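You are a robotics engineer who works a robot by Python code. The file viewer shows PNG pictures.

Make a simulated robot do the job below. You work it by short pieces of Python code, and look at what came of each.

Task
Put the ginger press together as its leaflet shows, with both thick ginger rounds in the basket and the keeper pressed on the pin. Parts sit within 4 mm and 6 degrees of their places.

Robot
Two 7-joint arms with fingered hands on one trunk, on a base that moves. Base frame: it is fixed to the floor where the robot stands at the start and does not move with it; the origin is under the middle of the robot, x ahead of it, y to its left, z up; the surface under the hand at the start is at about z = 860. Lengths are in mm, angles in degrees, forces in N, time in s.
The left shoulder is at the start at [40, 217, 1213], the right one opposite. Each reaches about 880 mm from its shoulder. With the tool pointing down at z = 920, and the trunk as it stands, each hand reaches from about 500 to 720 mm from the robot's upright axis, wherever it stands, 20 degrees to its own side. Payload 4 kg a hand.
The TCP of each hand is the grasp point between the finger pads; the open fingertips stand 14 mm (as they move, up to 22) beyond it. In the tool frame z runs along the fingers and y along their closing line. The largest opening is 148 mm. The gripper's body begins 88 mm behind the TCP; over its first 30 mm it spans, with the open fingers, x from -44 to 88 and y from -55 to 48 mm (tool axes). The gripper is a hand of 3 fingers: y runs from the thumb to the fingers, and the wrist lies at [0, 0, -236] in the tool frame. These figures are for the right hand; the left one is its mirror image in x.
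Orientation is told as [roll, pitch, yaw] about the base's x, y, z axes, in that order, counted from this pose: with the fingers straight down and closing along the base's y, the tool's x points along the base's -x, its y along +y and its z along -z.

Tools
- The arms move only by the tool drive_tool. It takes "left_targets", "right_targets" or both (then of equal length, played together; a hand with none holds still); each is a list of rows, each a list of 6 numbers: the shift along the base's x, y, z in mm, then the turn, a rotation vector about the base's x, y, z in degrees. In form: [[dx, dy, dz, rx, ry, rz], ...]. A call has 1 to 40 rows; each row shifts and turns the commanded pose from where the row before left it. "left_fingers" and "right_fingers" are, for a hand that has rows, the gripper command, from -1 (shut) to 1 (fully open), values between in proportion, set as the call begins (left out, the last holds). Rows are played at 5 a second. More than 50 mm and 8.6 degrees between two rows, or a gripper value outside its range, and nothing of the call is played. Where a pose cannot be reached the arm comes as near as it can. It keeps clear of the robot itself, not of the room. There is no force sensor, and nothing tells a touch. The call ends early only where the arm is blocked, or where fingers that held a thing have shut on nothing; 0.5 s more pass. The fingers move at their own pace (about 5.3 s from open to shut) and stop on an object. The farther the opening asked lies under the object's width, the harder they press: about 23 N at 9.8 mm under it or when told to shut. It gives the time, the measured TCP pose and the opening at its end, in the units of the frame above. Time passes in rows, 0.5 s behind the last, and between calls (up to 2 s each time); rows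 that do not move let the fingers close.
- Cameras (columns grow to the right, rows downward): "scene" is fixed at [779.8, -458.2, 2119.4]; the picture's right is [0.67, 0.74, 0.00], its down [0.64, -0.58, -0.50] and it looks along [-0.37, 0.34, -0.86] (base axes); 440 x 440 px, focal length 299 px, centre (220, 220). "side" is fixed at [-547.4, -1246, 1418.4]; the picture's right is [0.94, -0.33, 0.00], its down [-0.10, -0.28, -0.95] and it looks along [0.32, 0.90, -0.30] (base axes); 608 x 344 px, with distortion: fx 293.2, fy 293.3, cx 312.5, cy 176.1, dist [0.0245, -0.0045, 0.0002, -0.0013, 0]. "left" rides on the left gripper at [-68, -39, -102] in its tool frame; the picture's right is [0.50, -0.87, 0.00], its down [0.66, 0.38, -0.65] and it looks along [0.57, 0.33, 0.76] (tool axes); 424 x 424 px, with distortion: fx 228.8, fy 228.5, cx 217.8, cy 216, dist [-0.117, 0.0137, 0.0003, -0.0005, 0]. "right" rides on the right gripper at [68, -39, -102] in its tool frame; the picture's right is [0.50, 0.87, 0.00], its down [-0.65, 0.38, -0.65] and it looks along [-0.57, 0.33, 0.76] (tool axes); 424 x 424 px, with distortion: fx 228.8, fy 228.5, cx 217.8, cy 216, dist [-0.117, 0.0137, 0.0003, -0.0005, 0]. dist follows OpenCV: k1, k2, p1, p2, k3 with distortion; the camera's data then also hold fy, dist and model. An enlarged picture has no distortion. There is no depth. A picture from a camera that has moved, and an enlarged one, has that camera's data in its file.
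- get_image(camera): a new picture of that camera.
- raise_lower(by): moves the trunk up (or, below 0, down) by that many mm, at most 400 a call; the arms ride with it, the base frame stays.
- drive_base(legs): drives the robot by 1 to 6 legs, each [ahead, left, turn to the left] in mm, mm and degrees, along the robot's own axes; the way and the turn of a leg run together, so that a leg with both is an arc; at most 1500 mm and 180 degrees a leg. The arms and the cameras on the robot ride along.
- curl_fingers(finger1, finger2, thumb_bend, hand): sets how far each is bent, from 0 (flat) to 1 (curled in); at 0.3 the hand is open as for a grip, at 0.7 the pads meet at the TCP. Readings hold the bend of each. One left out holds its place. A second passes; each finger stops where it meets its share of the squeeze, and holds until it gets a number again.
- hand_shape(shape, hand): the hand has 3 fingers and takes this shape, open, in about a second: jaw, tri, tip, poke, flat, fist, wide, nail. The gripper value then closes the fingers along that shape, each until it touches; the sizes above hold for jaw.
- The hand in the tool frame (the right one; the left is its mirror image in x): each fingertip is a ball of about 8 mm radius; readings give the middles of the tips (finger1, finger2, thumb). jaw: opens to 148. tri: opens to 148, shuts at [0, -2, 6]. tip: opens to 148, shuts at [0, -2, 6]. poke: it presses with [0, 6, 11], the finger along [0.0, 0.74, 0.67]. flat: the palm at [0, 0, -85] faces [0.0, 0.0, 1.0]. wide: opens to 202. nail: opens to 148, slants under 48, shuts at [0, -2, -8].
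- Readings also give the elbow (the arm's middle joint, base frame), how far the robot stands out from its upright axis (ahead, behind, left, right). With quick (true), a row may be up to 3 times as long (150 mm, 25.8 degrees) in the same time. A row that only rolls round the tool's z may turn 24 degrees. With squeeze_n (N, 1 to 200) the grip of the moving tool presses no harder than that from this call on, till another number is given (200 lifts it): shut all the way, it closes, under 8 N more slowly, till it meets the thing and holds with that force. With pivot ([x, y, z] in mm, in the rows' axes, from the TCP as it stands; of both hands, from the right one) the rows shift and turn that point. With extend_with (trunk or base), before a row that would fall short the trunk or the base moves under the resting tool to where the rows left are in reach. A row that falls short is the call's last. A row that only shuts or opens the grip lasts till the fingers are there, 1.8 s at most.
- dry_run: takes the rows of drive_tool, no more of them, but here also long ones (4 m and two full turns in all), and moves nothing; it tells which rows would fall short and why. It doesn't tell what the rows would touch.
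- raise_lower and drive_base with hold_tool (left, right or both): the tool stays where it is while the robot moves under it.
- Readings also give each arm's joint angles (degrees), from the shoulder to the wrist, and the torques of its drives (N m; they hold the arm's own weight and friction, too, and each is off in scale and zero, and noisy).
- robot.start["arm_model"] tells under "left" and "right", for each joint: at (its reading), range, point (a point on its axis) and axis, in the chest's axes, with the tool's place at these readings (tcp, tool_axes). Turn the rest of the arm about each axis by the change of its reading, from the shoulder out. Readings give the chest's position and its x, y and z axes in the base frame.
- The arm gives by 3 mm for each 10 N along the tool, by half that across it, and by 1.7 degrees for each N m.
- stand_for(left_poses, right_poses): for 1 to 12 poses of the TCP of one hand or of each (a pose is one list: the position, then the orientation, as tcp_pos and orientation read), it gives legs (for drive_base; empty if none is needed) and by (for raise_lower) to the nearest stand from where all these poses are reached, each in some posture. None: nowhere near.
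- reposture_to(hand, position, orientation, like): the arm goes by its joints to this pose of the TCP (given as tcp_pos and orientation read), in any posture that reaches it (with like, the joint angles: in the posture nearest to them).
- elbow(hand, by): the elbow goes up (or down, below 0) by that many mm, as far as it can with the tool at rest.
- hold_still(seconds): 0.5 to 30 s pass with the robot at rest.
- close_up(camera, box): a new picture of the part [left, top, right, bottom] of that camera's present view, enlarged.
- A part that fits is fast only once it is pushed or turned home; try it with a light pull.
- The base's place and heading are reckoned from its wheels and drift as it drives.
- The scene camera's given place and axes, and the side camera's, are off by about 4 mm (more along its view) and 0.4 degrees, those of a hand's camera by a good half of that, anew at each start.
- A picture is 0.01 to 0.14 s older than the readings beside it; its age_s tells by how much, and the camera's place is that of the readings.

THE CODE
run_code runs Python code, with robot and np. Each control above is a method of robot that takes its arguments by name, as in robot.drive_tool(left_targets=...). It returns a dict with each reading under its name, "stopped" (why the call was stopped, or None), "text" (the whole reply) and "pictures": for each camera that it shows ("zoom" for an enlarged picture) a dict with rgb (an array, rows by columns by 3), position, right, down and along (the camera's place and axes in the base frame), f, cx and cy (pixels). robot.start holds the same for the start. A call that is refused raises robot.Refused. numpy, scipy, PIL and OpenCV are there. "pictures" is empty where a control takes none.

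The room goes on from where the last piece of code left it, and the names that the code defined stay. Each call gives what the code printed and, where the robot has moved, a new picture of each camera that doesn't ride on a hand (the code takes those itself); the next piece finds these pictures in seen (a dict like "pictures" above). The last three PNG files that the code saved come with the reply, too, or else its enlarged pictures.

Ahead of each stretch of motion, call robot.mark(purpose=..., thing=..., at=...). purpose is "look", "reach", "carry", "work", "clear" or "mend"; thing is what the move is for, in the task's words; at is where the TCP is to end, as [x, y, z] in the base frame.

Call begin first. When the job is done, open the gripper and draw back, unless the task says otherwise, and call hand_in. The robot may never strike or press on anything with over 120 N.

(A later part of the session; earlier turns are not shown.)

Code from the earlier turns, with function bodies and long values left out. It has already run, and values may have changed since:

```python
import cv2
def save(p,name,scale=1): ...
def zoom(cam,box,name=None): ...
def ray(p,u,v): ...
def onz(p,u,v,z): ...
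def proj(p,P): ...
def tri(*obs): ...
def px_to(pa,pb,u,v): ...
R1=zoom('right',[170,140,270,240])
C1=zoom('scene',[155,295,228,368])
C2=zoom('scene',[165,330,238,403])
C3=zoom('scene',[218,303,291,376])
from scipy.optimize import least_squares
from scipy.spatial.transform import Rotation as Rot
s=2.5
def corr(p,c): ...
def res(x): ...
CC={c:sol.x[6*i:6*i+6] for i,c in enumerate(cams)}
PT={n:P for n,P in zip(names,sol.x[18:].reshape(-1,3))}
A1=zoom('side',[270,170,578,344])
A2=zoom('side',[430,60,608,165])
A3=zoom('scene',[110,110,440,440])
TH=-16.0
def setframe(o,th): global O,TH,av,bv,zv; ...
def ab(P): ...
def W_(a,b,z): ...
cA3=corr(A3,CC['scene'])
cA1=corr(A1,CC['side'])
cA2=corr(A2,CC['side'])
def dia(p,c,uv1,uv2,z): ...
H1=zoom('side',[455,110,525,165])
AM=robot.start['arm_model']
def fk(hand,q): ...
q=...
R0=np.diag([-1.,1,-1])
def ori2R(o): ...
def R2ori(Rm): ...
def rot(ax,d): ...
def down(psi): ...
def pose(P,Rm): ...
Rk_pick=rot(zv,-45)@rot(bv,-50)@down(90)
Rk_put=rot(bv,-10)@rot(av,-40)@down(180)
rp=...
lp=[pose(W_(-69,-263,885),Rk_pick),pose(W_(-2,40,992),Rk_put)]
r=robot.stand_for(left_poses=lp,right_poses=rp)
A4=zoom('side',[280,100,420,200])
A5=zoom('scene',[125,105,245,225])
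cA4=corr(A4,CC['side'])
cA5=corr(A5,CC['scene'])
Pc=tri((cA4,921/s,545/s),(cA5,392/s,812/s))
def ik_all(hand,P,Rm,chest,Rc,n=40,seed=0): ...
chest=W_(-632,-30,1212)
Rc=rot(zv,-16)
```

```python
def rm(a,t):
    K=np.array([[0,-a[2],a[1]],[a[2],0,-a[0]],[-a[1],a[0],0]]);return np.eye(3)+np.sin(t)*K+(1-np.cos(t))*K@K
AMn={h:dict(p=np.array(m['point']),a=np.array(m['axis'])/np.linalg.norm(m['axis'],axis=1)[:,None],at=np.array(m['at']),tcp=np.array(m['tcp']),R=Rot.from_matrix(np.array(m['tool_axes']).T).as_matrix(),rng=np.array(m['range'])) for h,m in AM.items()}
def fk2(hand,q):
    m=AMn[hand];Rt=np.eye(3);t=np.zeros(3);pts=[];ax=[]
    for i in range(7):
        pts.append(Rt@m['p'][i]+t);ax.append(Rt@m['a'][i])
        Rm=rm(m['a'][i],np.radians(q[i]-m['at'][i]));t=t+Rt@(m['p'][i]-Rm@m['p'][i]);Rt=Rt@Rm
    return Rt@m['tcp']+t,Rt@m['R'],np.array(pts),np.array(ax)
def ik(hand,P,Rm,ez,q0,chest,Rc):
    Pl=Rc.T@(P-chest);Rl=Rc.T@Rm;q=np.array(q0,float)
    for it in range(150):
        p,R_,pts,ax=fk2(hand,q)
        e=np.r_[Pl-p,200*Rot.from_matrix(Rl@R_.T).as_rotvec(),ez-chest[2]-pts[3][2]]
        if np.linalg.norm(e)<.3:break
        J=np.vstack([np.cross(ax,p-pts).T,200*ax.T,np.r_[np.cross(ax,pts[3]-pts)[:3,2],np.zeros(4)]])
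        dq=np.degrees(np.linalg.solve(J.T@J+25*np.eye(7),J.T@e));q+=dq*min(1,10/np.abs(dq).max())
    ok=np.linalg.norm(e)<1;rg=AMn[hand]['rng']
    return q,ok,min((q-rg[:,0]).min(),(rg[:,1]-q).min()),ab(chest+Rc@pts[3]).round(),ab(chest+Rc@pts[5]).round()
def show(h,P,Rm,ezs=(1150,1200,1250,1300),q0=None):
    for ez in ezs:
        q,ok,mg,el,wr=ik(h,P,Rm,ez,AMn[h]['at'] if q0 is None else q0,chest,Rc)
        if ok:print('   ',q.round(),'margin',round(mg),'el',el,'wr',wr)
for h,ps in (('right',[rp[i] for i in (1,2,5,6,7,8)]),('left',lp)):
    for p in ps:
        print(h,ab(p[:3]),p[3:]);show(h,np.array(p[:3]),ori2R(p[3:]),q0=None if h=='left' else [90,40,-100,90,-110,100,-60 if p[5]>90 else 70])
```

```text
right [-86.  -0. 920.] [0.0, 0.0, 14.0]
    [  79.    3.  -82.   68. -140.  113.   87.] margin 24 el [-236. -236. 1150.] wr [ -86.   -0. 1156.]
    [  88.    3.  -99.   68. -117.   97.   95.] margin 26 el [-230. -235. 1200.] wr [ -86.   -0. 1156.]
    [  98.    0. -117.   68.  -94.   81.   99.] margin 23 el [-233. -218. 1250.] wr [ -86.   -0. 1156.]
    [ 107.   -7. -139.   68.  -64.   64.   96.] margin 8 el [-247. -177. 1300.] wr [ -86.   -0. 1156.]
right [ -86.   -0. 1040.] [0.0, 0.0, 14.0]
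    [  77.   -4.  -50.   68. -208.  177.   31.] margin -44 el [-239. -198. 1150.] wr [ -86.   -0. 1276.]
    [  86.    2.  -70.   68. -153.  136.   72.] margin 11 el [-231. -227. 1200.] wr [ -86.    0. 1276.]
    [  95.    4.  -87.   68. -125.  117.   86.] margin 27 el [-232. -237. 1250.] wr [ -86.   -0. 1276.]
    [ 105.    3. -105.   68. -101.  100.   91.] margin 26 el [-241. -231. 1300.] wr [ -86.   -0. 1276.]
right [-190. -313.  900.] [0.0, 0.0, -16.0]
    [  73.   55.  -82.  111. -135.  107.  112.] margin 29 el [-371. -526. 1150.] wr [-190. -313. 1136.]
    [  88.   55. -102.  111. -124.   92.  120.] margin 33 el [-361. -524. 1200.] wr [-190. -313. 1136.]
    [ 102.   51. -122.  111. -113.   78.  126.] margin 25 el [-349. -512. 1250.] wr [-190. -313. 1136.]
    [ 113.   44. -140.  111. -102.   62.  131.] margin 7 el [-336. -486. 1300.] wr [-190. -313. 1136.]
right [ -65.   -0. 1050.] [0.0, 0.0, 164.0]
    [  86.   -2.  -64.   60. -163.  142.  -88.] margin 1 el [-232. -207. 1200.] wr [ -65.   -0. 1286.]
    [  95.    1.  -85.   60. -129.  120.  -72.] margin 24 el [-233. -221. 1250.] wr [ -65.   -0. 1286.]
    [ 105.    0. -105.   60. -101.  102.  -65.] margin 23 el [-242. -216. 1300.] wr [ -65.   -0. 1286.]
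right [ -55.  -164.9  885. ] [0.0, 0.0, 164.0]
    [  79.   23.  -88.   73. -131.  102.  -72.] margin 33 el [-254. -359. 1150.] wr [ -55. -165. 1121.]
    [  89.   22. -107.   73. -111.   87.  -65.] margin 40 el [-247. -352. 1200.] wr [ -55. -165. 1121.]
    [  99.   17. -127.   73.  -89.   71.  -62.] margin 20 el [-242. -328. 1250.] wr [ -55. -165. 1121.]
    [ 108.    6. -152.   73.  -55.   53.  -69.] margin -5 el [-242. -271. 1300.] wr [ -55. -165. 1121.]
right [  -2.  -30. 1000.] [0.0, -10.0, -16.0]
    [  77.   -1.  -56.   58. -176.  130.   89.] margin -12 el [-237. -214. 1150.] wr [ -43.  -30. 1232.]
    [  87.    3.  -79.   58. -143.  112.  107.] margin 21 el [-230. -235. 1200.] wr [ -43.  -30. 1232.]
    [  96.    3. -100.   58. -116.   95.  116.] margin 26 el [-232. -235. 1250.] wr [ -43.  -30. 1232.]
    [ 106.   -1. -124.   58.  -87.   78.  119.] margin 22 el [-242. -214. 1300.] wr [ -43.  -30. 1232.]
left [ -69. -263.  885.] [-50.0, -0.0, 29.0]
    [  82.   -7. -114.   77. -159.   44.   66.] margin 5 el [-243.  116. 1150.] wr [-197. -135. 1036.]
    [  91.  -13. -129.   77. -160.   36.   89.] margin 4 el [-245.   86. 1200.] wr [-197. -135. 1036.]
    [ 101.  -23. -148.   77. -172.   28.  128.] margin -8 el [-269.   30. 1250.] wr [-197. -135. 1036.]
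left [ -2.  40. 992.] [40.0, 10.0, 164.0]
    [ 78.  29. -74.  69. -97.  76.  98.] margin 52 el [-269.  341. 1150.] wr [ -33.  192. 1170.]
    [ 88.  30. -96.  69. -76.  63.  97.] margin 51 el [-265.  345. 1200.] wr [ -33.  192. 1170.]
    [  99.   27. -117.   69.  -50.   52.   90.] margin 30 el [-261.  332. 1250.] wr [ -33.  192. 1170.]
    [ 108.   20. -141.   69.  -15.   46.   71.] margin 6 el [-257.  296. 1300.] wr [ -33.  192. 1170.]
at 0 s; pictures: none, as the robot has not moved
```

```python
robot.mark(purpose='reach',thing='ginger press parts on the tray',at=[float(x) for x in W_(-238,-500,1187).round()])
r=robot.drive_base(legs=[[207,-80,-16]])
print(r['text'])
last=r
R=robot.get_image(camera='right')['pictures']['right'];save(R,'a.png',2)
L=robot.get_image(camera='left')['pictures']['left'];save(L,'b.png',2)
```

```text
time_s: 2.8
left_tcp_pos: [611.5, -284.4, 1196.5]
left_orientation: [-0.1, -0.1, -15.8]
left_gripper_width: 148.0
left_shape: jaw
left_bend: [0.3, 0.3, 0.3]
left_fingertips: [[-70.7, 40.7, 5.6], [71.1, 41.7, 6.1], [0.1, -82.1, 6.3]]
left_joint angles: [118.5, 3.8, -89.8, 80.3, -102.6, 119.0, -52.0]
left_joint torques: [15.58, 1.82, 4.53, -1.35, 0.07, 0.05, -0.06]
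left_elbow: [602.3, -6.0, 1387.6]
right_tcp_pos: [447.9, -670.8, 1187.6]
right_orientation: [0.0, 0.1, -15.9]
right_gripper_width: 147.6
right_shape: jaw
right_bend: [0.3, 0.3, 0.3]
right_fingertips: [[70.7, 41.8, 6.1], [-71.7, 40.8, 5.7], [0.1, -81.9, 6.2]]
right_joint angles: [-16.4, 120.5, 25.7, 95.0, -98.2, 114.4, 69.4]
right_joint torques: [7.91, 14.44, 3.47, -1.93, 0.05, -0.06, 0.07]
right_elbow: [168.6, -650.8, 1393.5]
trunk travel left (down, up): [-384.0, 122.0]
robot x, y, heading: [197.4, -107.3, -16.0]
stands out: [543.0, 276.0, 279.0, 602.0]
chest position: [197.6, -111.7, 1212.1]
chest axes: [[0.9616, -0.2745, -0.0032], [0.2745, 0.9616, 0.0018], [0.0025, -0.0026, 1.0]]
at 3 s; pictures: scene, side, a.png, b.png
```

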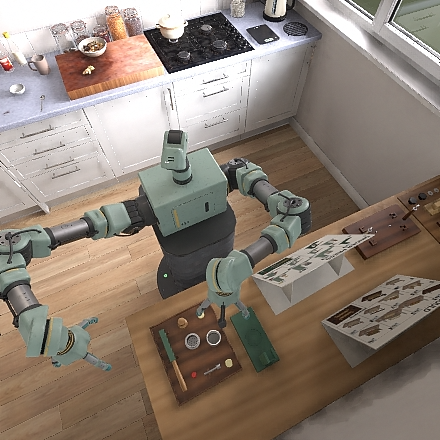

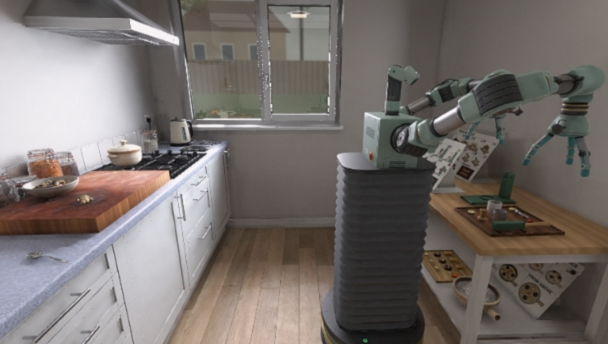

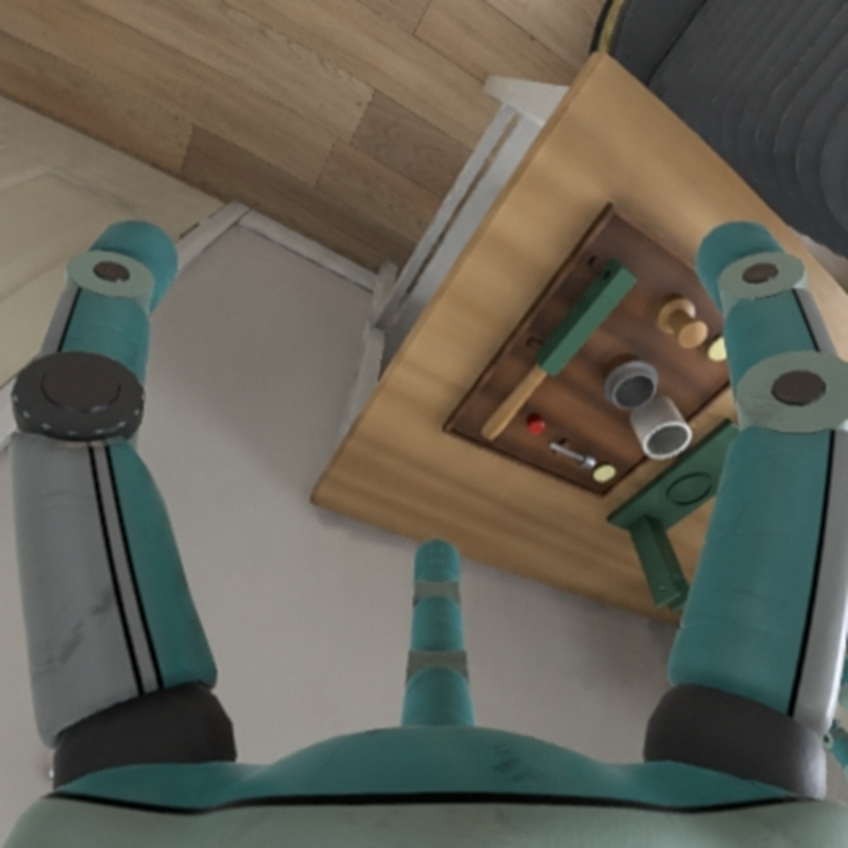

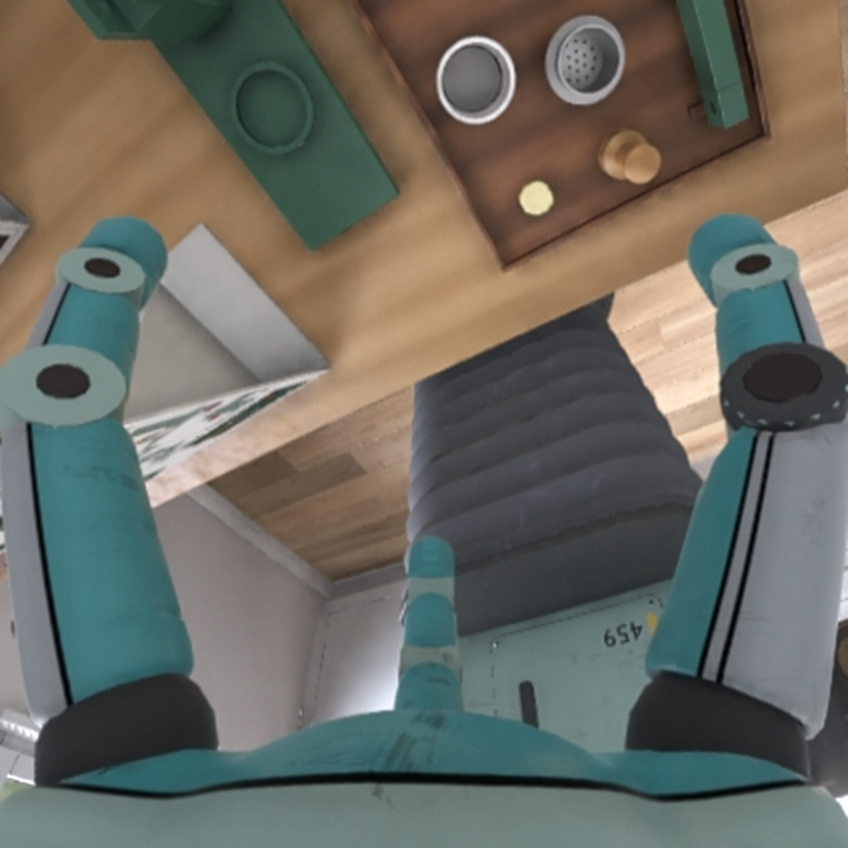

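```python
from scipy.ndimage import map_coordinates, gaussian_filter
PR=dict(cup_x=632.6,cup_y=-354,cup_z=916.6,cup_ro=27,cup_ri=23.5,bas_x=586.4,bas_y=-421.1,bas_z=909,bas_ro=22.8,bas_ri=20.8,
 st_x=816,st_y=-256.7,st_t=-16,ring_a=-86.3,ring_z=882.3,ring_ro=32.8,ring_ri=28.2,post_a=17.6,post_b=18.5,post_z=1008.1,slot_b=10.5,hole_a=-2.4,hole_z=991.9,hole_r=4.5,plate_z=877.5,
 lev_x=474.5,lev_y=-486.2,lev_t=-14.9,lev_z=903.1,lev_l=120.8,lev_w=9.55,kee_x=676.8,kee_y=-490.5,kee_z=883.7,kee_r=8.6)
def circ(c,r,u=(1,0,0),v=(0,1,0),n=48,t0=0,t1=360):
    t=np.radians(np.linspace(t0,t1,n,endpoint=False))[:,None];u=np.array(u,float);v=np.array(v,float)
    return np.array(c)+r*(np.cos(t)*u+np.sin(t)*v), -np.sin(t)*u+np.cos(t)*v
def seg(A,B,n=10):
    A=np.array(A,float);B=np.array(B,float);t=np.linspace(.1,.9,n)[:,None]
    return A+t*(B-A),np.tile((B-A)/np.linalg.norm(B-A),(n,1))
def cat(*L):return np.vstack([l[0] for l in L]),np.vstack([l[1] for l in L])
def fr(x,y,t):
    a=np.array([np.cos(np.radians(t)),np.sin(np.radians(t)),0]);b=np.array([-a[1],a[0],0])
    return (lambda A,B,Z:np.array([x,y,0])+A*a+B*b+Z*zv),a,b
def m_cup(P):c=[P['cup_x'],P['cup_y'],P['cup_z']];return cat(circ(c,P['cup_ro']),circ(c,P['cup_ri']))
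def m_bas(P):c=[P['bas_x'],P['bas_y'],P['bas_z']];return cat(circ(c,P['bas_ro']),circ(c,P['bas_ri']))
def m_kee(P):return circ([P['kee_x'],P['kee_y'],P['kee_z']],P['kee_r'])
def m_ring(P):
    F,a,b=fr(P['st_x'],P['st_y'],P['st_t']);c=F(P['ring_a'],0,P['ring_z']);return cat(circ(c,P['ring_ro']),circ(c,P['ring_ri']))
def m_post(P):
    F,a,b=fr(P['st_x'],P['st_y'],P['st_t']);A,B,Z,S=P['post_a'],P['post_b'],P['post_z'],P['slot_b']
    L=[seg(F(-A,y,Z),F(A,y,Z)) for y in(-B,-S,S,B)]+[seg(F(x,g*S,Z),F(x,g*B,Z),4) for x in(-A,A) for g in(-1,1)]
    L+=[seg(F(x,y,Z),F(x,y,Z-60)) for x,y in((-A,-B),(A,-B),(-A,B))]+[circ(F(P['hole_a'],-B,P['hole_z']),P['hole_r'],a,zv,20)]
    return cat(*L)
def m_lev(P):
    F,a,b=fr(P['lev_x'],P['lev_y'],P['lev_t']);l,w,z=P['lev_l'],P['lev_w'],P['lev_z']
    return cat(seg(F(0,-w,z),F(l,-w,z),20),seg(F(0,w,z),F(l,w,z),20),seg(F(0,-w,z),F(0,w,z),10),seg(F(l,-w,z),F(l,w,z),10))
MOD=dict(cup=m_cup,bas=m_bas,ring=m_ring,post=m_post,lev=m_lev,kee=m_kee)
CC['right']=np.zeros(6);CC['left']=np.zeros(6)
def corrh(p,c):
    # mount error in the camera's own axes
    A=np.array([p['right'],p['down'],p['along']]).T
    return corr(p,np.r_[A@c[:3],A@c[3:]])
PN={}
def cor(p,CC_=None,PN_=None):
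    CC_=CC_ or CC;PN_=PN if PN_ is None else PN_
    if p['cam'] in('scene','side'):return corr(p,CC_[p['cam']])
    q=corrh(p,CC_[p['cam']])
    return corr(q,PN_[p['pid']]) if p['pid'] in PN_ else q
def tag(p,cam):
    p=dict(p);p['cam']=cam;p['pid']=(cam,)+tuple(np.round(p['position'],1));return p
def full(cam):return tag(robot.get_image(camera=cam)['pictures'][cam],cam)
def zoomat(cam,pts,margin=1.3,f=None):
    f=f or full(cam);H,Wd=f['rgb'].shape[:2]
    uv=proj(cor(f),pts);lo,hi=uv.min(0),uv.max(0);c=(lo+hi)/2
    w=max((hi-lo)[0]*margin,(hi-lo)[1]*margin*Wd/H,Wd/6);w=min(w,Wd);h=w*H/Wd
    l=np.clip(c[0]-w/2,0,Wd-w);t=np.clip(c[1]-h/2,0,H-h)
    return tag(zoom(cam,[int(l),int(t),int(l+w),int(t+h)]),cam)
def gradimg(p):
    if 'g' not in p:
        im=np.sqrt(p['rgb'].astype(float)+4)*16
        p['g']=[(gaussian_filter(im[...,k],.9,order=(0,1)),gaussian_filter(im[...,k],.9,order=(1,0))) for k in range(3)]
    return p['g']
def gsample(p,uv,n):
    co=[uv[...,1]-.5,uv[...,0]-.5];t=0
    for gx,gy in gradimg(p):t=t+(map_coordinates(gx,co,order=1)*n[...,0]+map_coordinates(gy,co,order=1)*n[...,1])**2
    return np.sqrt(t/3)
def pn(q,X,T):
    uv=proj(q,X);t=proj(q,X+T*.1)-uv;t/=np.linalg.norm(t,axis=1)[:,None]+1e-12;return uv,np.stack([-t[:,1],t[:,0]],1)
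def edges(p,model,P=None,coarse=14,w=2.5,thr=1.2,mask=None):
    X,T=model(P or PR);uv,n=pn(cor(p),X,T);sh=np.zeros(2)
    mk=np.ones(len(X),bool) if mask is None else mask
    if coarse:
        g=np.arange(-coarse,coarse+.1,1);S=np.array([(a,b) for a in g for b in g])
        sc=np.sqrt(gsample(p,uv[None,mk]+S[:,None],n[None,mk])).sum(1);sh=S[sc.argmax()]
    d=np.arange(-w,w+.01,.125)
    G=gsample(p,(uv+sh)[:,None]+d[None,:,None]*n[:,None],n[:,None]);G=gaussian_filter(G,(0,3),mode='nearest');k=G.argmax(1)
    ok=(k>0)&(k<len(d)-1)&(G.max(1)>thr)&mk
    return dict(p=p,model=model,idx=np.where(ok)[0],uv=(uv+sh+d[k][:,None]*n)[ok],n=n[ok],sh=sh,mask=mask)
def over(p,models=(),E=(),P=None,sc=2,pts=None,gain=1):
    im=cv2.resize(np.clip(p['rgb']*float(gain),0,255).astype(np.uint8),None,fx=sc,fy=sc,interpolation=cv2.INTER_CUBIC)
    for m in models:
        for u in proj(cor(p),m(P or PR)[0]):cv2.circle(im,(int((u[0]*sc-.5)*8),int((u[1]*sc-.5)*8)),8,(255,0,0),-1,cv2.LINE_AA,3)
    if pts is not None:
        for u in proj(cor(p),pts):cv2.circle(im,(int((u[0]*sc-.5)*8),int((u[1]*sc-.5)*8)),8,(255,255,0),-1,cv2.LINE_AA,3)
    for e in E:
        for u in e['uv']:cv2.circle(im,(int((u[0]*sc-.5)*8),int((u[1]*sc-.5)*8)),5,(0,255,255),-1,cv2.LINE_AA,3)
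    return im
def tile(ims,cols=3):
    h=max(i.shape[0] for i in ims);w=max(i.shape[1] for i in ims);rows=-(-len(ims)//cols)
    T=np.zeros((h*rows,w*min(cols,len(ims)),3),np.uint8)
    for k,i in enumerate(ims):T[k//cols*h:k//cols*h+i.shape[0],k%cols*w:k%cols*w+i.shape[1]]=i
    return T
def grab(cam,objs,coarse=14):
    f=full(cam);return [edges(zoomat(cam,MOD[o](PR)[0],f=f),MOD[o],coarse=coarse) for o in objs]
DB=[]
DB+=grab('scene',['cup','bas','ring','post','lev'],5)+grab('side',['cup','bas','ring','post','lev'],5)
new=grab('right',['cup','bas','ring','post','lev'])+grab('left',['cup','bas','ring'])
DB+=new
print([e['sh'] for e in DB])
save(tile([over(e['p'],[e['model']],[e],sc=1) for e in new],4),'a.png')
save(tile([over(e['p'],[e['model']],[e],sc=1) for e in DB[:10]],3),'b.png')
```

```text
[array([0., 0.]), array([ 0., -1.]), array([-1., -1.]), array([1., 1.]), array([ 0., -1.]), array([1., 0.]), array([ 0., -1.]), array([0., 0.]), array([0., 0.]), array([-1.,  0.]), array([-6.,  5.]), array([-5.,  4.]), array([-5.,  5.]), array([-7.,  4.]), array([-6.,  4.]), array([ -7., -13.]), array([ -5., -13.]), array([ -5., -12.])]
at 3 s; pictures: a.png, b.png
```

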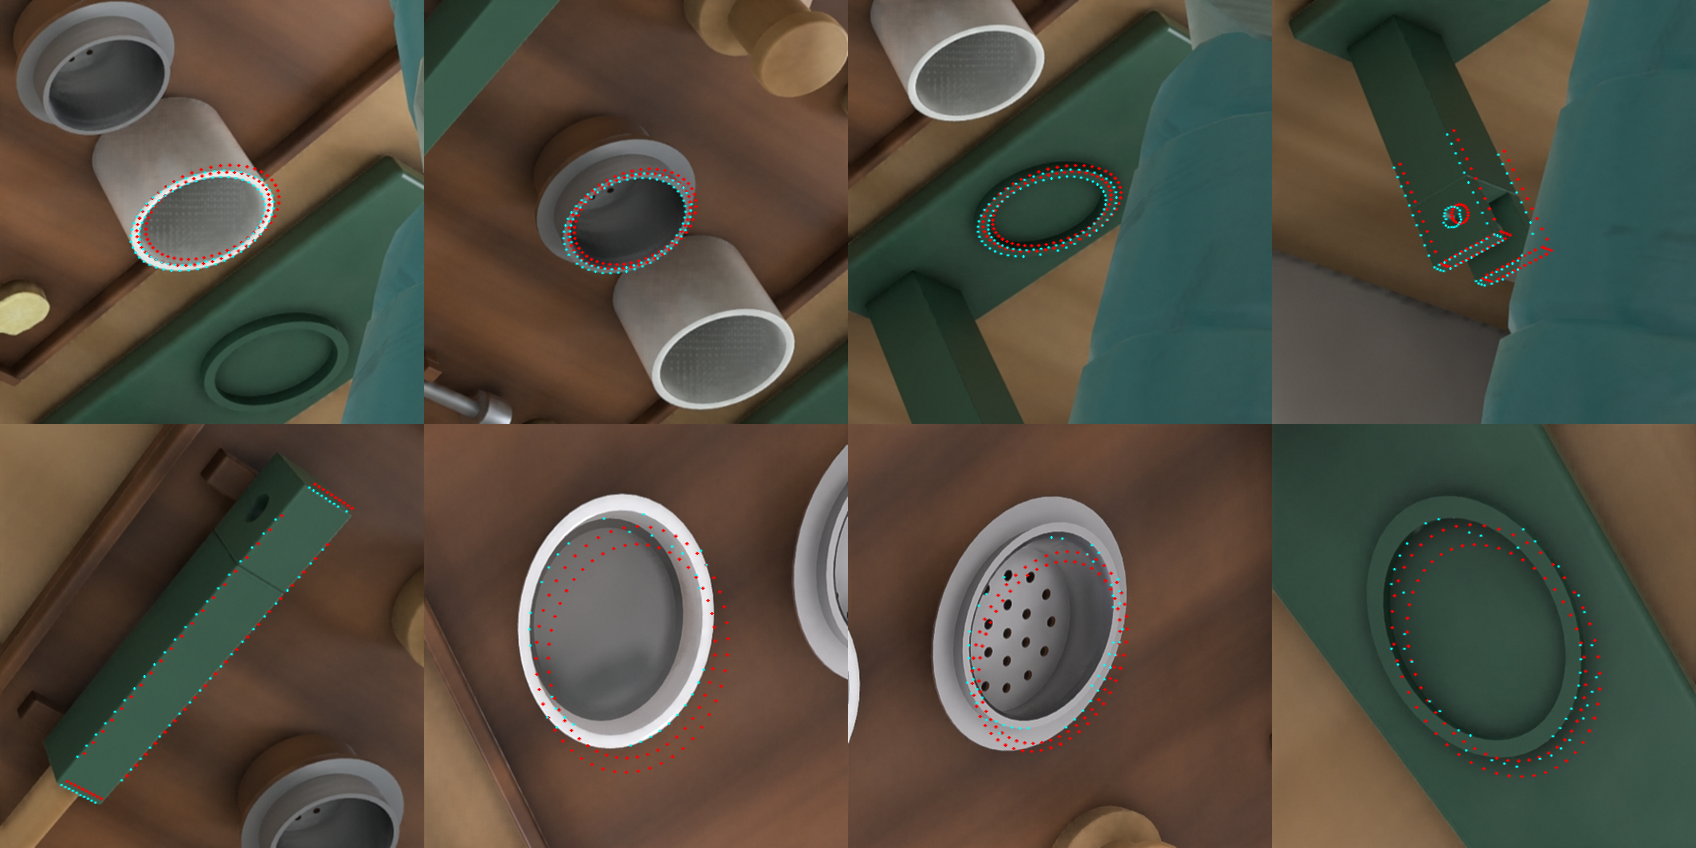

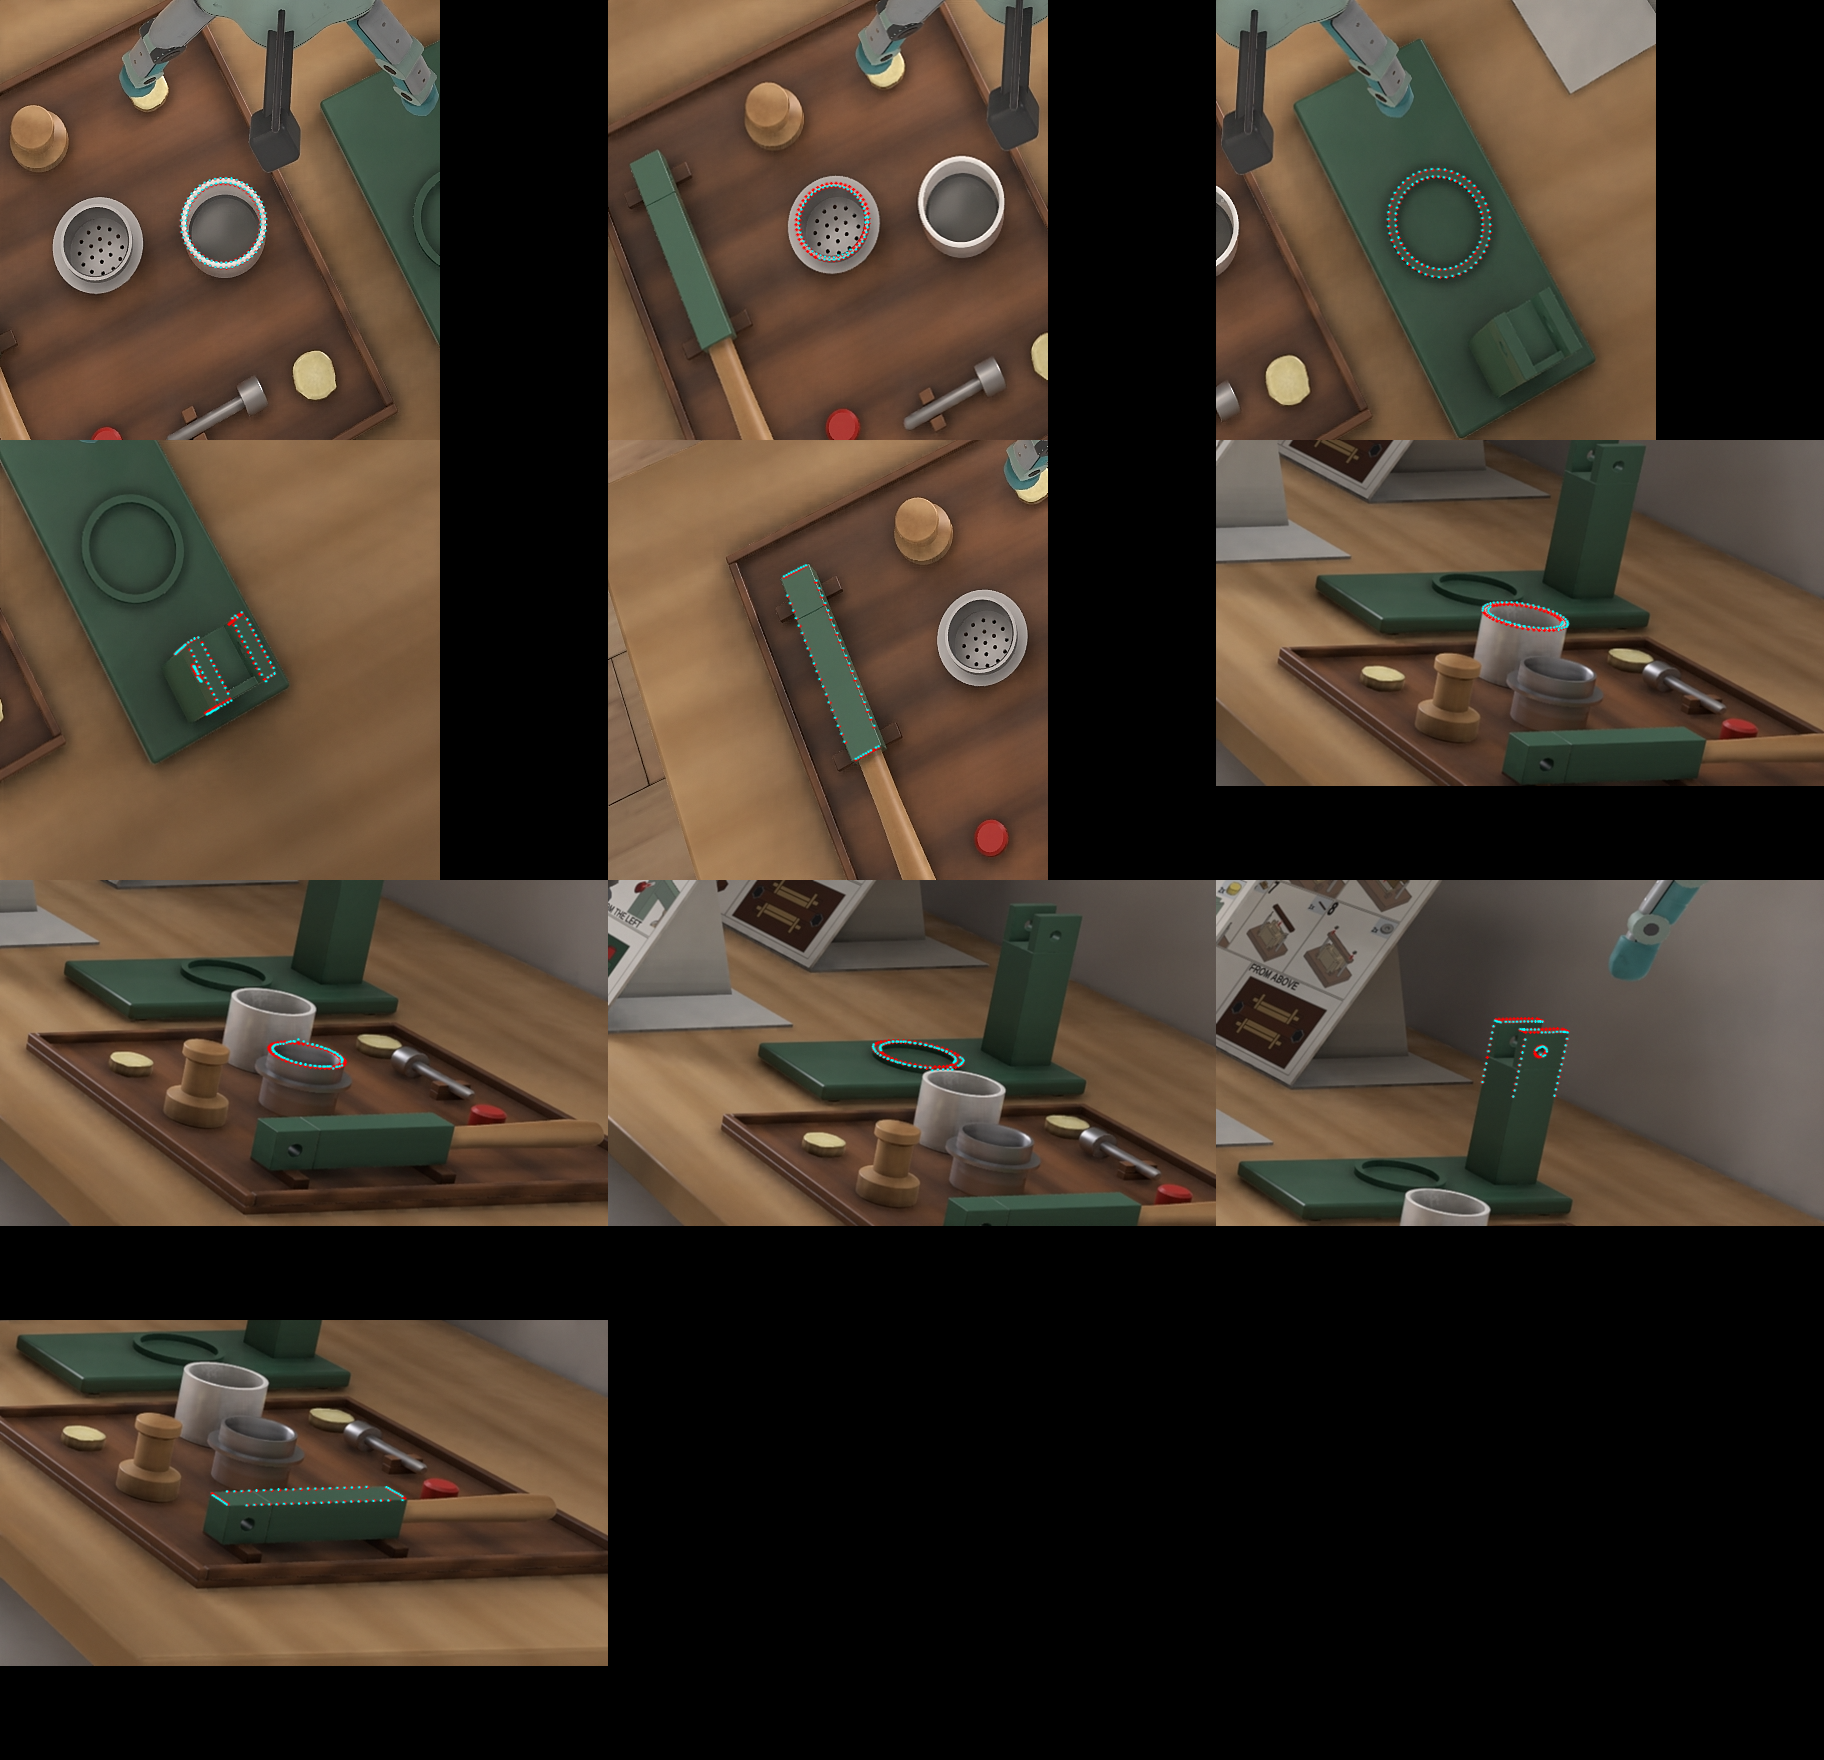

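```python
for i in (-3,-2,-1):DB[i]=edges(DB[i]['p'],DB[i]['model'],coarse=40,w=3.5)
SIG={'scene':(6,.5),'side':(6,.5),'right':(1.5,.2),'left':(1.5,.2)}
def eres(e,P,CC_=None,PN_=None):
    X=e['model'](P)[0][e['idx']];return ((proj(cor(e['p'],CC_,PN_),X)-e['uv'])*e['n']).sum(1)
EXTRA=[]
def BA(verbose=True):
    keys=list(PR);cams=list(SIG);pids=sorted({e['p']['pid'] for e in DB if e['p']['cam'] in('left','right')})
    x0=np.r_[[PR[k] for k in keys],np.concatenate([CC[c] for c in cams]),np.concatenate([PN.get(i,np.zeros(6)) for i in pids])]
    nk=len(keys)
    def un(x):return dict(zip(keys,x)),{c:x[nk+6*i:nk+6*i+6] for i,c in enumerate(cams)},{c:x[nk+24+6*i:nk+30+6*i] for i,c in enumerate(pids)}
    def f(x):
        P,C,N=un(x);r=[];Mx={}
        for e in DB:
            m=e['model']
            if m not in Mx:Mx[m]=m(P)[0]
            d=((proj(cor(e['p'],C,N),Mx[m][e['idx']])-e['uv'])*e['n']).sum(1)
            r.append(np.sign(d)*np.sqrt(np.log1p((d/.7)**2))*.7/1.5)
        for c in cams:r.append(np.r_[C[c][:3]/SIG[c][0],C[c][3:]/SIG[c][1]])
        for i in pids:r.append(np.r_[N[i][:3]/.4,N[i][3:]/.1])
        for g in EXTRA:r.append(g(P,C,N))
        r.append((x[:nk]-x0[:nk])/20)
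        return np.concatenate(r)
    so=least_squares(f,x0,max_nfev=12);P,C,N=un(so.x);PR.update(P);CC.update(C);PN.update(N)
    if verbose:
        print({k:round(float(v),1) for k,v in PR.items()});print({c:v.round(2).tolist() for c,v in CC.items()})
        print([(i[0],N[i].round(2).tolist()) for i in pids][-4:]);print([round(float(np.median(np.abs(eres(e,PR)))),2) for e in DB])
    setframe([PR['st_x'],PR['st_y']],PR['st_t'])
def redo():
    for i,e in enumerate(DB):DB[i]=edges(e['p'],e['model'],coarse=0,mask=e['mask'])
import time;t0=time.time()
BA(False); redo(); BA(); print(time.time()-t0)
```

```text
{'cup_x': 637.0, 'cup_y': -354.6, 'cup_z': 917.3, 'cup_ro': 27.1, 'cup_ri': 24.0, 'bas_x': 590.0, 'bas_y': -422.0, 'bas_z': 909.7, 'bas_ro': 22.9, 'bas_ri': 20.9, 'st_x': 821.4, 'st_y': -257.4, 'st_t': -15.7, 'ring_a': -87.2, 'ring_z': 883.4, 'ring_ro': 33.1, 'ring_ri': 28.2, 'post_a': 17.8, 'post_b': 18.6, 'post_z': 1008.7, 'slot_b': 11.0, 'hole_a': -1.9, 'hole_z': 991.8, 'hole_r': 4.7, 'plate_z': 877.5, 'lev_x': 477.5, 'lev_y': -486.7, 'lev_t': -15.1, 'lev_z': 903.0, 'lev_l': 121.6, 'lev_w': 10.0, 'kee_x': 676.8, 'kee_y': -490.5, 'kee_z': 883.7, 'kee_r': 8.6}
{'scene': [6.39, -1.53, 3.13, -0.09, -0.2, -0.01], 'side': [-3.52, 1.62, -0.95, 0.21, -0.28, 0.06], 'right': [-0.3, 1.32, 0.41, 0.01, 0.0, -0.0], 'left': [1.13, 0.36, 1.24, -0.16, 0.06, 0.13]}
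[('left', [-0.11, -0.0, -0.05, 0.01, 0.05, -0.02]), ('right', [0.09, 0.0, 0.04, -0.0, 0.0, 0.0])]
[0.08, 0.11, 0.11, 0.38, 0.17, 0.19, 0.54, 0.46, 0.23, 0.12, 0.11, 0.1, 0.09, 0.24, 0.08, 0.1, 0.09, 0.05]
2.317265748977661
at 3 s; pictures: none, as the robot has not moved
```

```python
from scipy.spatial.transform import Slerp
from scipy.ndimage import gaussian_filter1d
def meas(h,r=None):
    r=r or last;return np.array(r[h+'_tcp_pos'],float),ori2R(r[h+'_orientation'])
CMD={h:meas(h) for h in('left','right')}
def plan(h,wps,v=40,w=7.5,n=None,blend=18):
    Ps=[CMD[h][0]]+[np.array(p,float) for p,_ in wps];Rs=[CMD[h][1]]
    for _,R_ in wps:Rs.append(Rs[-1] if R_ is None else R_)
    Rr=Rot.from_matrix(np.array(Rs))
    c=np.r_[0,np.cumsum([max(np.linalg.norm(Ps[i+1]-Ps[i])/v,np.degrees((Rr[i+1]*Rr[i].inv()).magnitude())/w,1e-3) for i in range(len(wps))])]
    t=np.linspace(0,c[-1],600);P=np.stack([np.interp(t,c,np.array(Ps)[:,k]) for k in range(3)],1)
    if len(wps)>1 and blend:
        sg=min(blend/v/(t[1]-t[0]),100);P=gaussian_filter1d(np.vstack([2*P[0]-P[:0:-1],P,2*P[-1]-P[-2::-1]]),sg,axis=0)[599:1199]
    n0=int(np.ceil(c[-1]))+(2 if c[-1]>1.5 else 0);n=max(n or n0,n0)
    wt=np.ones(n)
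    if n>=4:wt[0]=wt[-1]=.33;wt[1]=wt[-2]=.67
    u=np.clip(np.r_[0,np.cumsum(wt)]/wt.sum()*c[-1],0,c[-1])
    Pk=np.stack([np.interp(u,t,P[:,k]) for k in range(3)],1);Rk=Slerp(c,Rr)(u)
    return [[float(x) for x in np.r_[Pk[i+1]-Pk[i],(Rk[i+1]*Rk[i].inv()).as_rotvec(degrees=True)]] for i in range(n)]
def gv(wd):return float(np.clip(wd/74-1,-1,1))
def status(hs=('right',)):
    for h in hs:
        P,R_=meas(h);print(h,'tcp',ab(P),'meas-cmd',(ab(P)-ab(CMD[h][0])).round(1),Rot.from_matrix(R_@CMD[h][1].T).as_rotvec(degrees=True).round(1),'w',last[h+'_gripper_width'],last[h+'_bend'],last[h+'_fingertips'])
        print('   q',last[h+'_joint angles'],'elbow',ab(last[h+'_elbow']).round(),'tq',last[h+'_joint torques'],'t',last['time_s'],'chest z',last['chest position'][2])
def go(right=None,left=None,rw=None,lw=None,dry=False,v=40,w=7.5,n=None,blend=18,quiet=False,**kw):
    global last
    S={h:x for h,x in(('right',right),('left',left)) if x is not None}
    n=max(len(plan(h,x,v,w,n,blend)) for h,x in S.items())
    A={h+'_targets':plan(h,x,v,w,n,blend) for h,x in S.items()}
    if dry:print(n,'rows',robot.dry_run(**A)['text']);return
    if rw is not None:kw['right_fingers']=gv(rw)
    if lw is not None:kw['left_fingers']=gv(lw)
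    last=robot.drive_tool(**A,**kw)
    for h in S:
        P,R_=CMD[h]
        for row in A[h+'_targets']:P=P+row[:3];R_=Rot.from_rotvec(row[3:],degrees=True).as_matrix()@R_
        CMD[h]=(P,R_)
    if not quiet or last['stopped']:status(S)
    if last['stopped']:
        print(last['text'][:500])
        for h in S:CMD[h]=meas(h)
        raise RuntimeError('stopped: '+str(last['stopped']))
def mark(p,t,P):robot.mark(purpose=p,thing=t,at=[float(x) for x in np.round(P,1)])
cupP=np.array([PR['cup_x'],PR['cup_y'],0])
Rk_pick=rot(zv,-45)@rot(bv,-50)@down(90)
rwp=[(cupP+[0,0,1040]-25*bv,down(28)),(cupP+[0,0,975],down(30))]
lwp=[(W_(-70,200,1210),Rk_pick)]
go(rwp,lwp,dry=True)
```

```text
14 rows right hand would fall short: row 11, 12, 13, 14 (row 11: joint 1, 2 at its end (1 is at the shoulder); short by 17.0 mm and 1.0 degrees; the last pose is in reach with the trunk moved by 50.0 mm; with extend_with the robot looks for a place from which the rows are in reach)
left fingertips at the last pose, as now bent (base frame): [[859.0, 9.0, 1175.0], [735.0, -61.0, 1175.0], [836.0, -95.0, 1269.0]]
right fingertips at the last pose, as now bent (base frame): [[558.0, -331.0, 970.0], [696.0, -296.0, 970.0], [657.0, -433.0, 970.0]]
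at 3 s; pictures: scene, side
```

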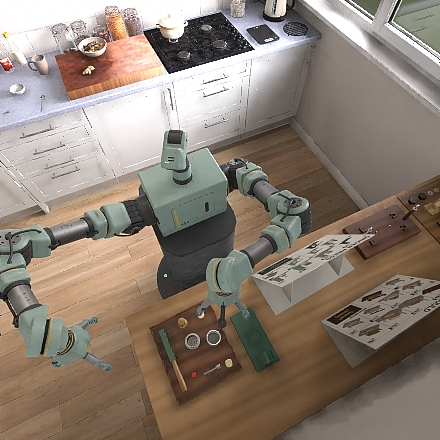

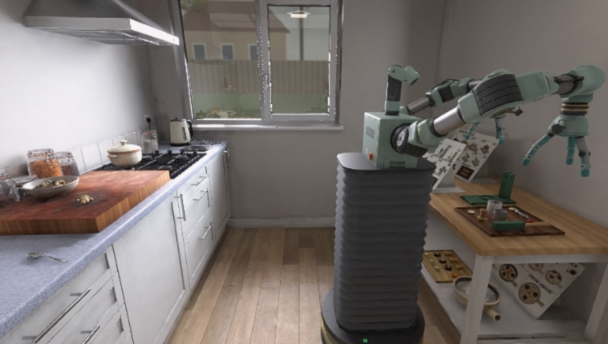

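```python
def upd_chest():
    global chest,Rc
    chest=np.array(last['chest position']);Rc=np.array(last['chest axes']).T
upd_chest()
Pt=cupP+[0,0,1000]
show('right',Pt,down(30),q0=[90,40,-100,90,-110,100,70])
q1=ik('right',Pt,down(30),1255,[90,40,-100,90,-110,100,70],chest,Rc)[0];q0=np.array(last['right_joint angles'])
for t in np.linspace(0,1,11):
    p,R_,pts,_=fk2('right',q0+t*(q1-q0));print(ab(chest+Rc@p),R2ori(Rc@R_).round(),ab(chest+Rc@pts[3]).round())
show('left',*lwp[0],ezs=(1250,1300,1350,1400))
```

```text
[  77.   26.  -66.  100. -154.  141.   75.] margin 10 el [-272. -380. 1148.] wr [-151. -144. 1236.]
    [  87.   29.  -81.  100. -133.  121.   89.] margin 31 el [-272. -393. 1198.] wr [-151. -144. 1236.]
    [  96.   29.  -95.  100. -118.  105.   97.] margin 44 el [-274. -394. 1248.] wr [-151. -144. 1236.]
    [ 106.   27. -110.  100. -104.   90.  102.] margin 37 el [-278. -384. 1298.] wr [-152. -144. 1236.]
[-252.8 -495.7 1190.5] [ -0.  -0. -16.] [-525. -551. 1394.]
[-281.6 -538.2 1153. ] [  6.  -1. -25.] [-566. -580. 1349.]
[-296.4 -550.5 1100.7] [ 13.   0. -31.] [-586. -600. 1294.]
[-292.9 -533.  1045.4] [ 19.   3. -32.] [-583. -608. 1235.]
[-273.4 -489.6  998.5] [ 25.   5. -30.] [-558. -605. 1182.]
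[-244.7 -427.5  967.5] [ 29.   6. -25.] [-514. -591. 1143.]
[-215.3 -355.4  954.1] [ 30.   6. -18.] [-459. -566. 1123.]
[-191.6 -283.1  955.3] [28.  5. -9.] [-400. -533. 1126.]
[-175.3 -219.5  965.7] [22.  3. -1.] [-344. -492. 1151.]
[-163.7 -171.5  980.8] [13.  1.  7.] [-300. -445. 1195.]
[-151.2 -143.5 1000. ] [ 0.  0. 14.] [-274. -394. 1253.]
    [  98.   60.  -73.  103. -102.   74.  -20.] margin 41 el [-396.  490. 1250.] wr [-198.  328. 1361.]
    [116.  60. -99. 103. -88.  60. -18.] margin 41 el [-415.  492. 1300.] wr [-198.  328. 1361.]
    [ 133.   57. -123.  103.  -73.   47.  -21.] margin 24 el [-430.  482. 1350.] wr [-198.  328. 1361.]
    [ 145.   50. -143.  103.  -52.   35.  -31.] margin 4 el [-441.  460. 1400.] wr [-198.  328. 1361.]
at 3 s; pictures: none, as the robot has not moved
```

```python
Pt=cupP+[0,0,1060]
q1=ik('right',Pt,down(30),1290,[90,40,-100,90,-110,100,70],chest,Rc)[0]
print(q1.round(),min(ab(chest+Rc@fk2('right',q0+t*(q1-q0))[0])[2] for t in np.linspace(0,1,21)))
mark('clear','room over the stand for the right hand',lwp[0][0])
go([(CMD['right'][0],None)],lwp,rw=80,lw=48)
mark('reach','cup',cupP+[0,0,912])
last=robot.reposture_to(hand='right',position=[float(x) for x in Pt],orientation=[float(x) for x in R2ori(down(30))],like=[float(x) for x in q1])
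CMD['right']=(Pt,down(30));print(last['stopped']);status()
fR=full('right');fL=full('left')
save(tile([over(fR,[m_cup,m_ring]),over(fL,[m_cup,m_ring])]),'a.png')
```

```text
[ 103.   28.  -95.   98. -114.  110.   93.] 990.2
right tcp [-247.9 -497.9 1189.9] meas-cmd [-0.3  1.2  2.3] [0. 0. 0.] w 79.7 [0.49, 0.49, 0.48] [[41.1, 24.3, 7.0], [-41.2, 24.0, 6.8], [-0.7, -48.9, 6.1]]
   q [-16.2, 120.5, 25.6, 94.8, -98.2, 114.5, 69.2] elbow [-527. -552. 1395.] tq [8.96, 14.69, 3.54, -1.57, 0.01, 0.1, 0.12] t 6.1 chest z 1211.5
left tcp [ -70.2  199.  1209.2] meas-cmd [-0.2 -1.  -0.8] [ 0.1 -0.2 -0.1] w 47.3 [0.57, 0.57, 0.57] [[-26.8, 15.2, 6.0], [26.7, 15.7, 6.0], [0.5, -31.5, 6.4]]
   q [92.8, 59.2, -64.6, 104.0, -105.5, 78.5, -20.1] elbow [-390.  488. 1239.] tq [13.64, -0.22, 5.83, 1.08, -0.02, -0.38, -0.01] t 6.1 chest z 1211.5
None
right tcp [-151.6 -140.8 1059.7] meas-cmd [-0.4  2.7 -0.3] [-0.   0.2  0. ] w 79.7 [0.49, 0.49, 0.48] [[42.0, 24.2, 5.9], [-42.1, 23.8, 6.4], [-0.7, -48.9, 6.1]]
   q [103.4, 28.8, -93.7, 99.5, -113.9, 110.6, 94.4] elbow [-278. -395. 1289.] tq [16.35, 0.56, 4.42, -0.64, 0.04, -0.08, 0.06] t 11.4 chest z 1211.8
at 11 s; pictures: scene, side, a.png
```

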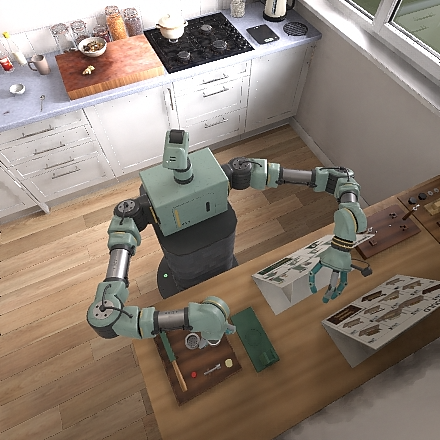

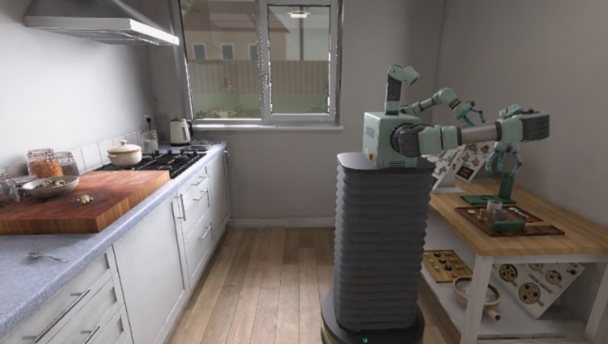

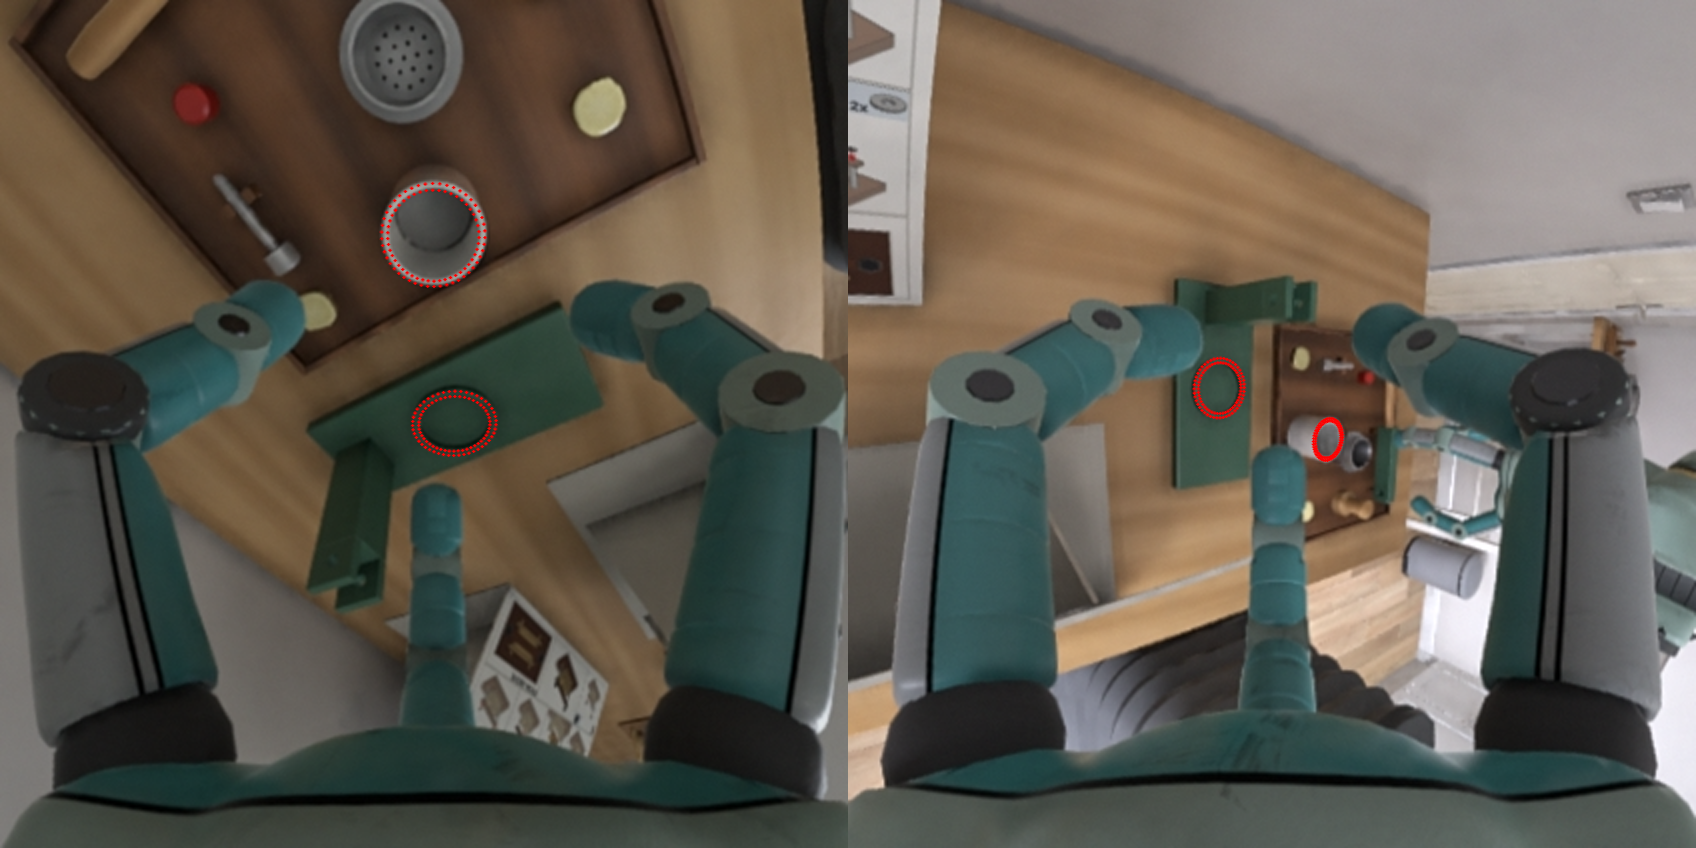

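```python
PR.update(kee_x=680.5,kee_y=-491.2)
new=grab('right',['cup','ring','post','kee'],20)+grab('left',['cup','ring'],20)+grab('scene',['kee'],4)+grab('side',['kee'],3)
DB+=new
print([e['sh'] for e in new])
BA(False);redo();BA()
save(tile([over(e['p'],[e['model']],[],sc=1) for e in new[:6]],3),'a.png')
Zg1=zoomat('right',[W_(-259,-152,876)]);Zp=zoomat('right',[W_(-55,-230,876),W_(-55,-160,876)]);Zg2=zoomat('right',[W_(-49,-130,876)])
save(tile([over(z,sc=1.5) for z in (Zg1,Zp,Zg2)]),'b.png')
Zs=zoomat('side',[meas('right')[0]+[0,0,30]]);save(Zs,'c.png',2)
```

```text
[array([ 2., -6.]), array([ 3., -4.]), array([ 3., -5.]), array([-8., -4.]), array([0., 2.]), array([0., 2.]), array([0., 0.]), array([-1.,  3.])]
{'cup_x': 636.7, 'cup_y': -354.7, 'cup_z': 917.3, 'cup_ro': 27.1, 'cup_ri': 24.0, 'bas_x': 589.8, 'bas_y': -422.1, 'bas_z': 909.8, 'bas_ro': 22.8, 'bas_ri': 20.9, 'st_x': 820.9, 'st_y': -257.5, 'st_t': -15.8, 'ring_a': -87.1, 'ring_z': 883.4, 'ring_ro': 33.1, 'ring_ri': 28.2, 'post_a': 17.9, 'post_b': 18.4, 'post_z': 1008.5, 'slot_b': 11.1, 'hole_a': -1.9, 'hole_z': 991.5, 'hole_r': 4.8, 'plate_z': 877.5, 'lev_x': 477.4, 'lev_y': -486.8, 'lev_t': -15.1, 'lev_z': 903.2, 'lev_l': 121.4, 'lev_w': 9.9, 'kee_x': 681.0, 'kee_y': -491.2, 'kee_z': 884.3, 'kee_r': 8.9}
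{'scene': [4.26, -2.46, 3.1, -0.05, -0.29, 0.02], 'side': [-2.06, 2.37, -0.79, 0.13, -0.3, 0.11], 'right': [-0.41, 1.43, 0.86, -0.02, 0.0, 0.02], 'left': [1.34, 0.35, 1.29, -0.15, 0.06, 0.12]}
[('left', [-0.19, -0.0, 0.03, 0.02, 0.08, 0.01]), ('left', [0.08, -0.02, -0.06, 0.01, -0.04, 0.01]), ('right', [0.07, -0.04, -0.07, 0.01, 0.06, 0.05]), ('right', [0.03, 0.06, 0.09, 0.03, -0.06, -0.05])]
[0.11, 0.1, 0.12, 0.36, 0.12, 0.22, 0.51, 0.34, 0.28, 0.14, 0.12, 0.12, 0.12, 0.27, 0.13, 0.12, 0.12, 0.02, 0.12, 0.11, 0.35, 0.45, 0.13, 0.12, 0.64, 0.52]
at 11 s; pictures: a.png, b.png, c.png
```

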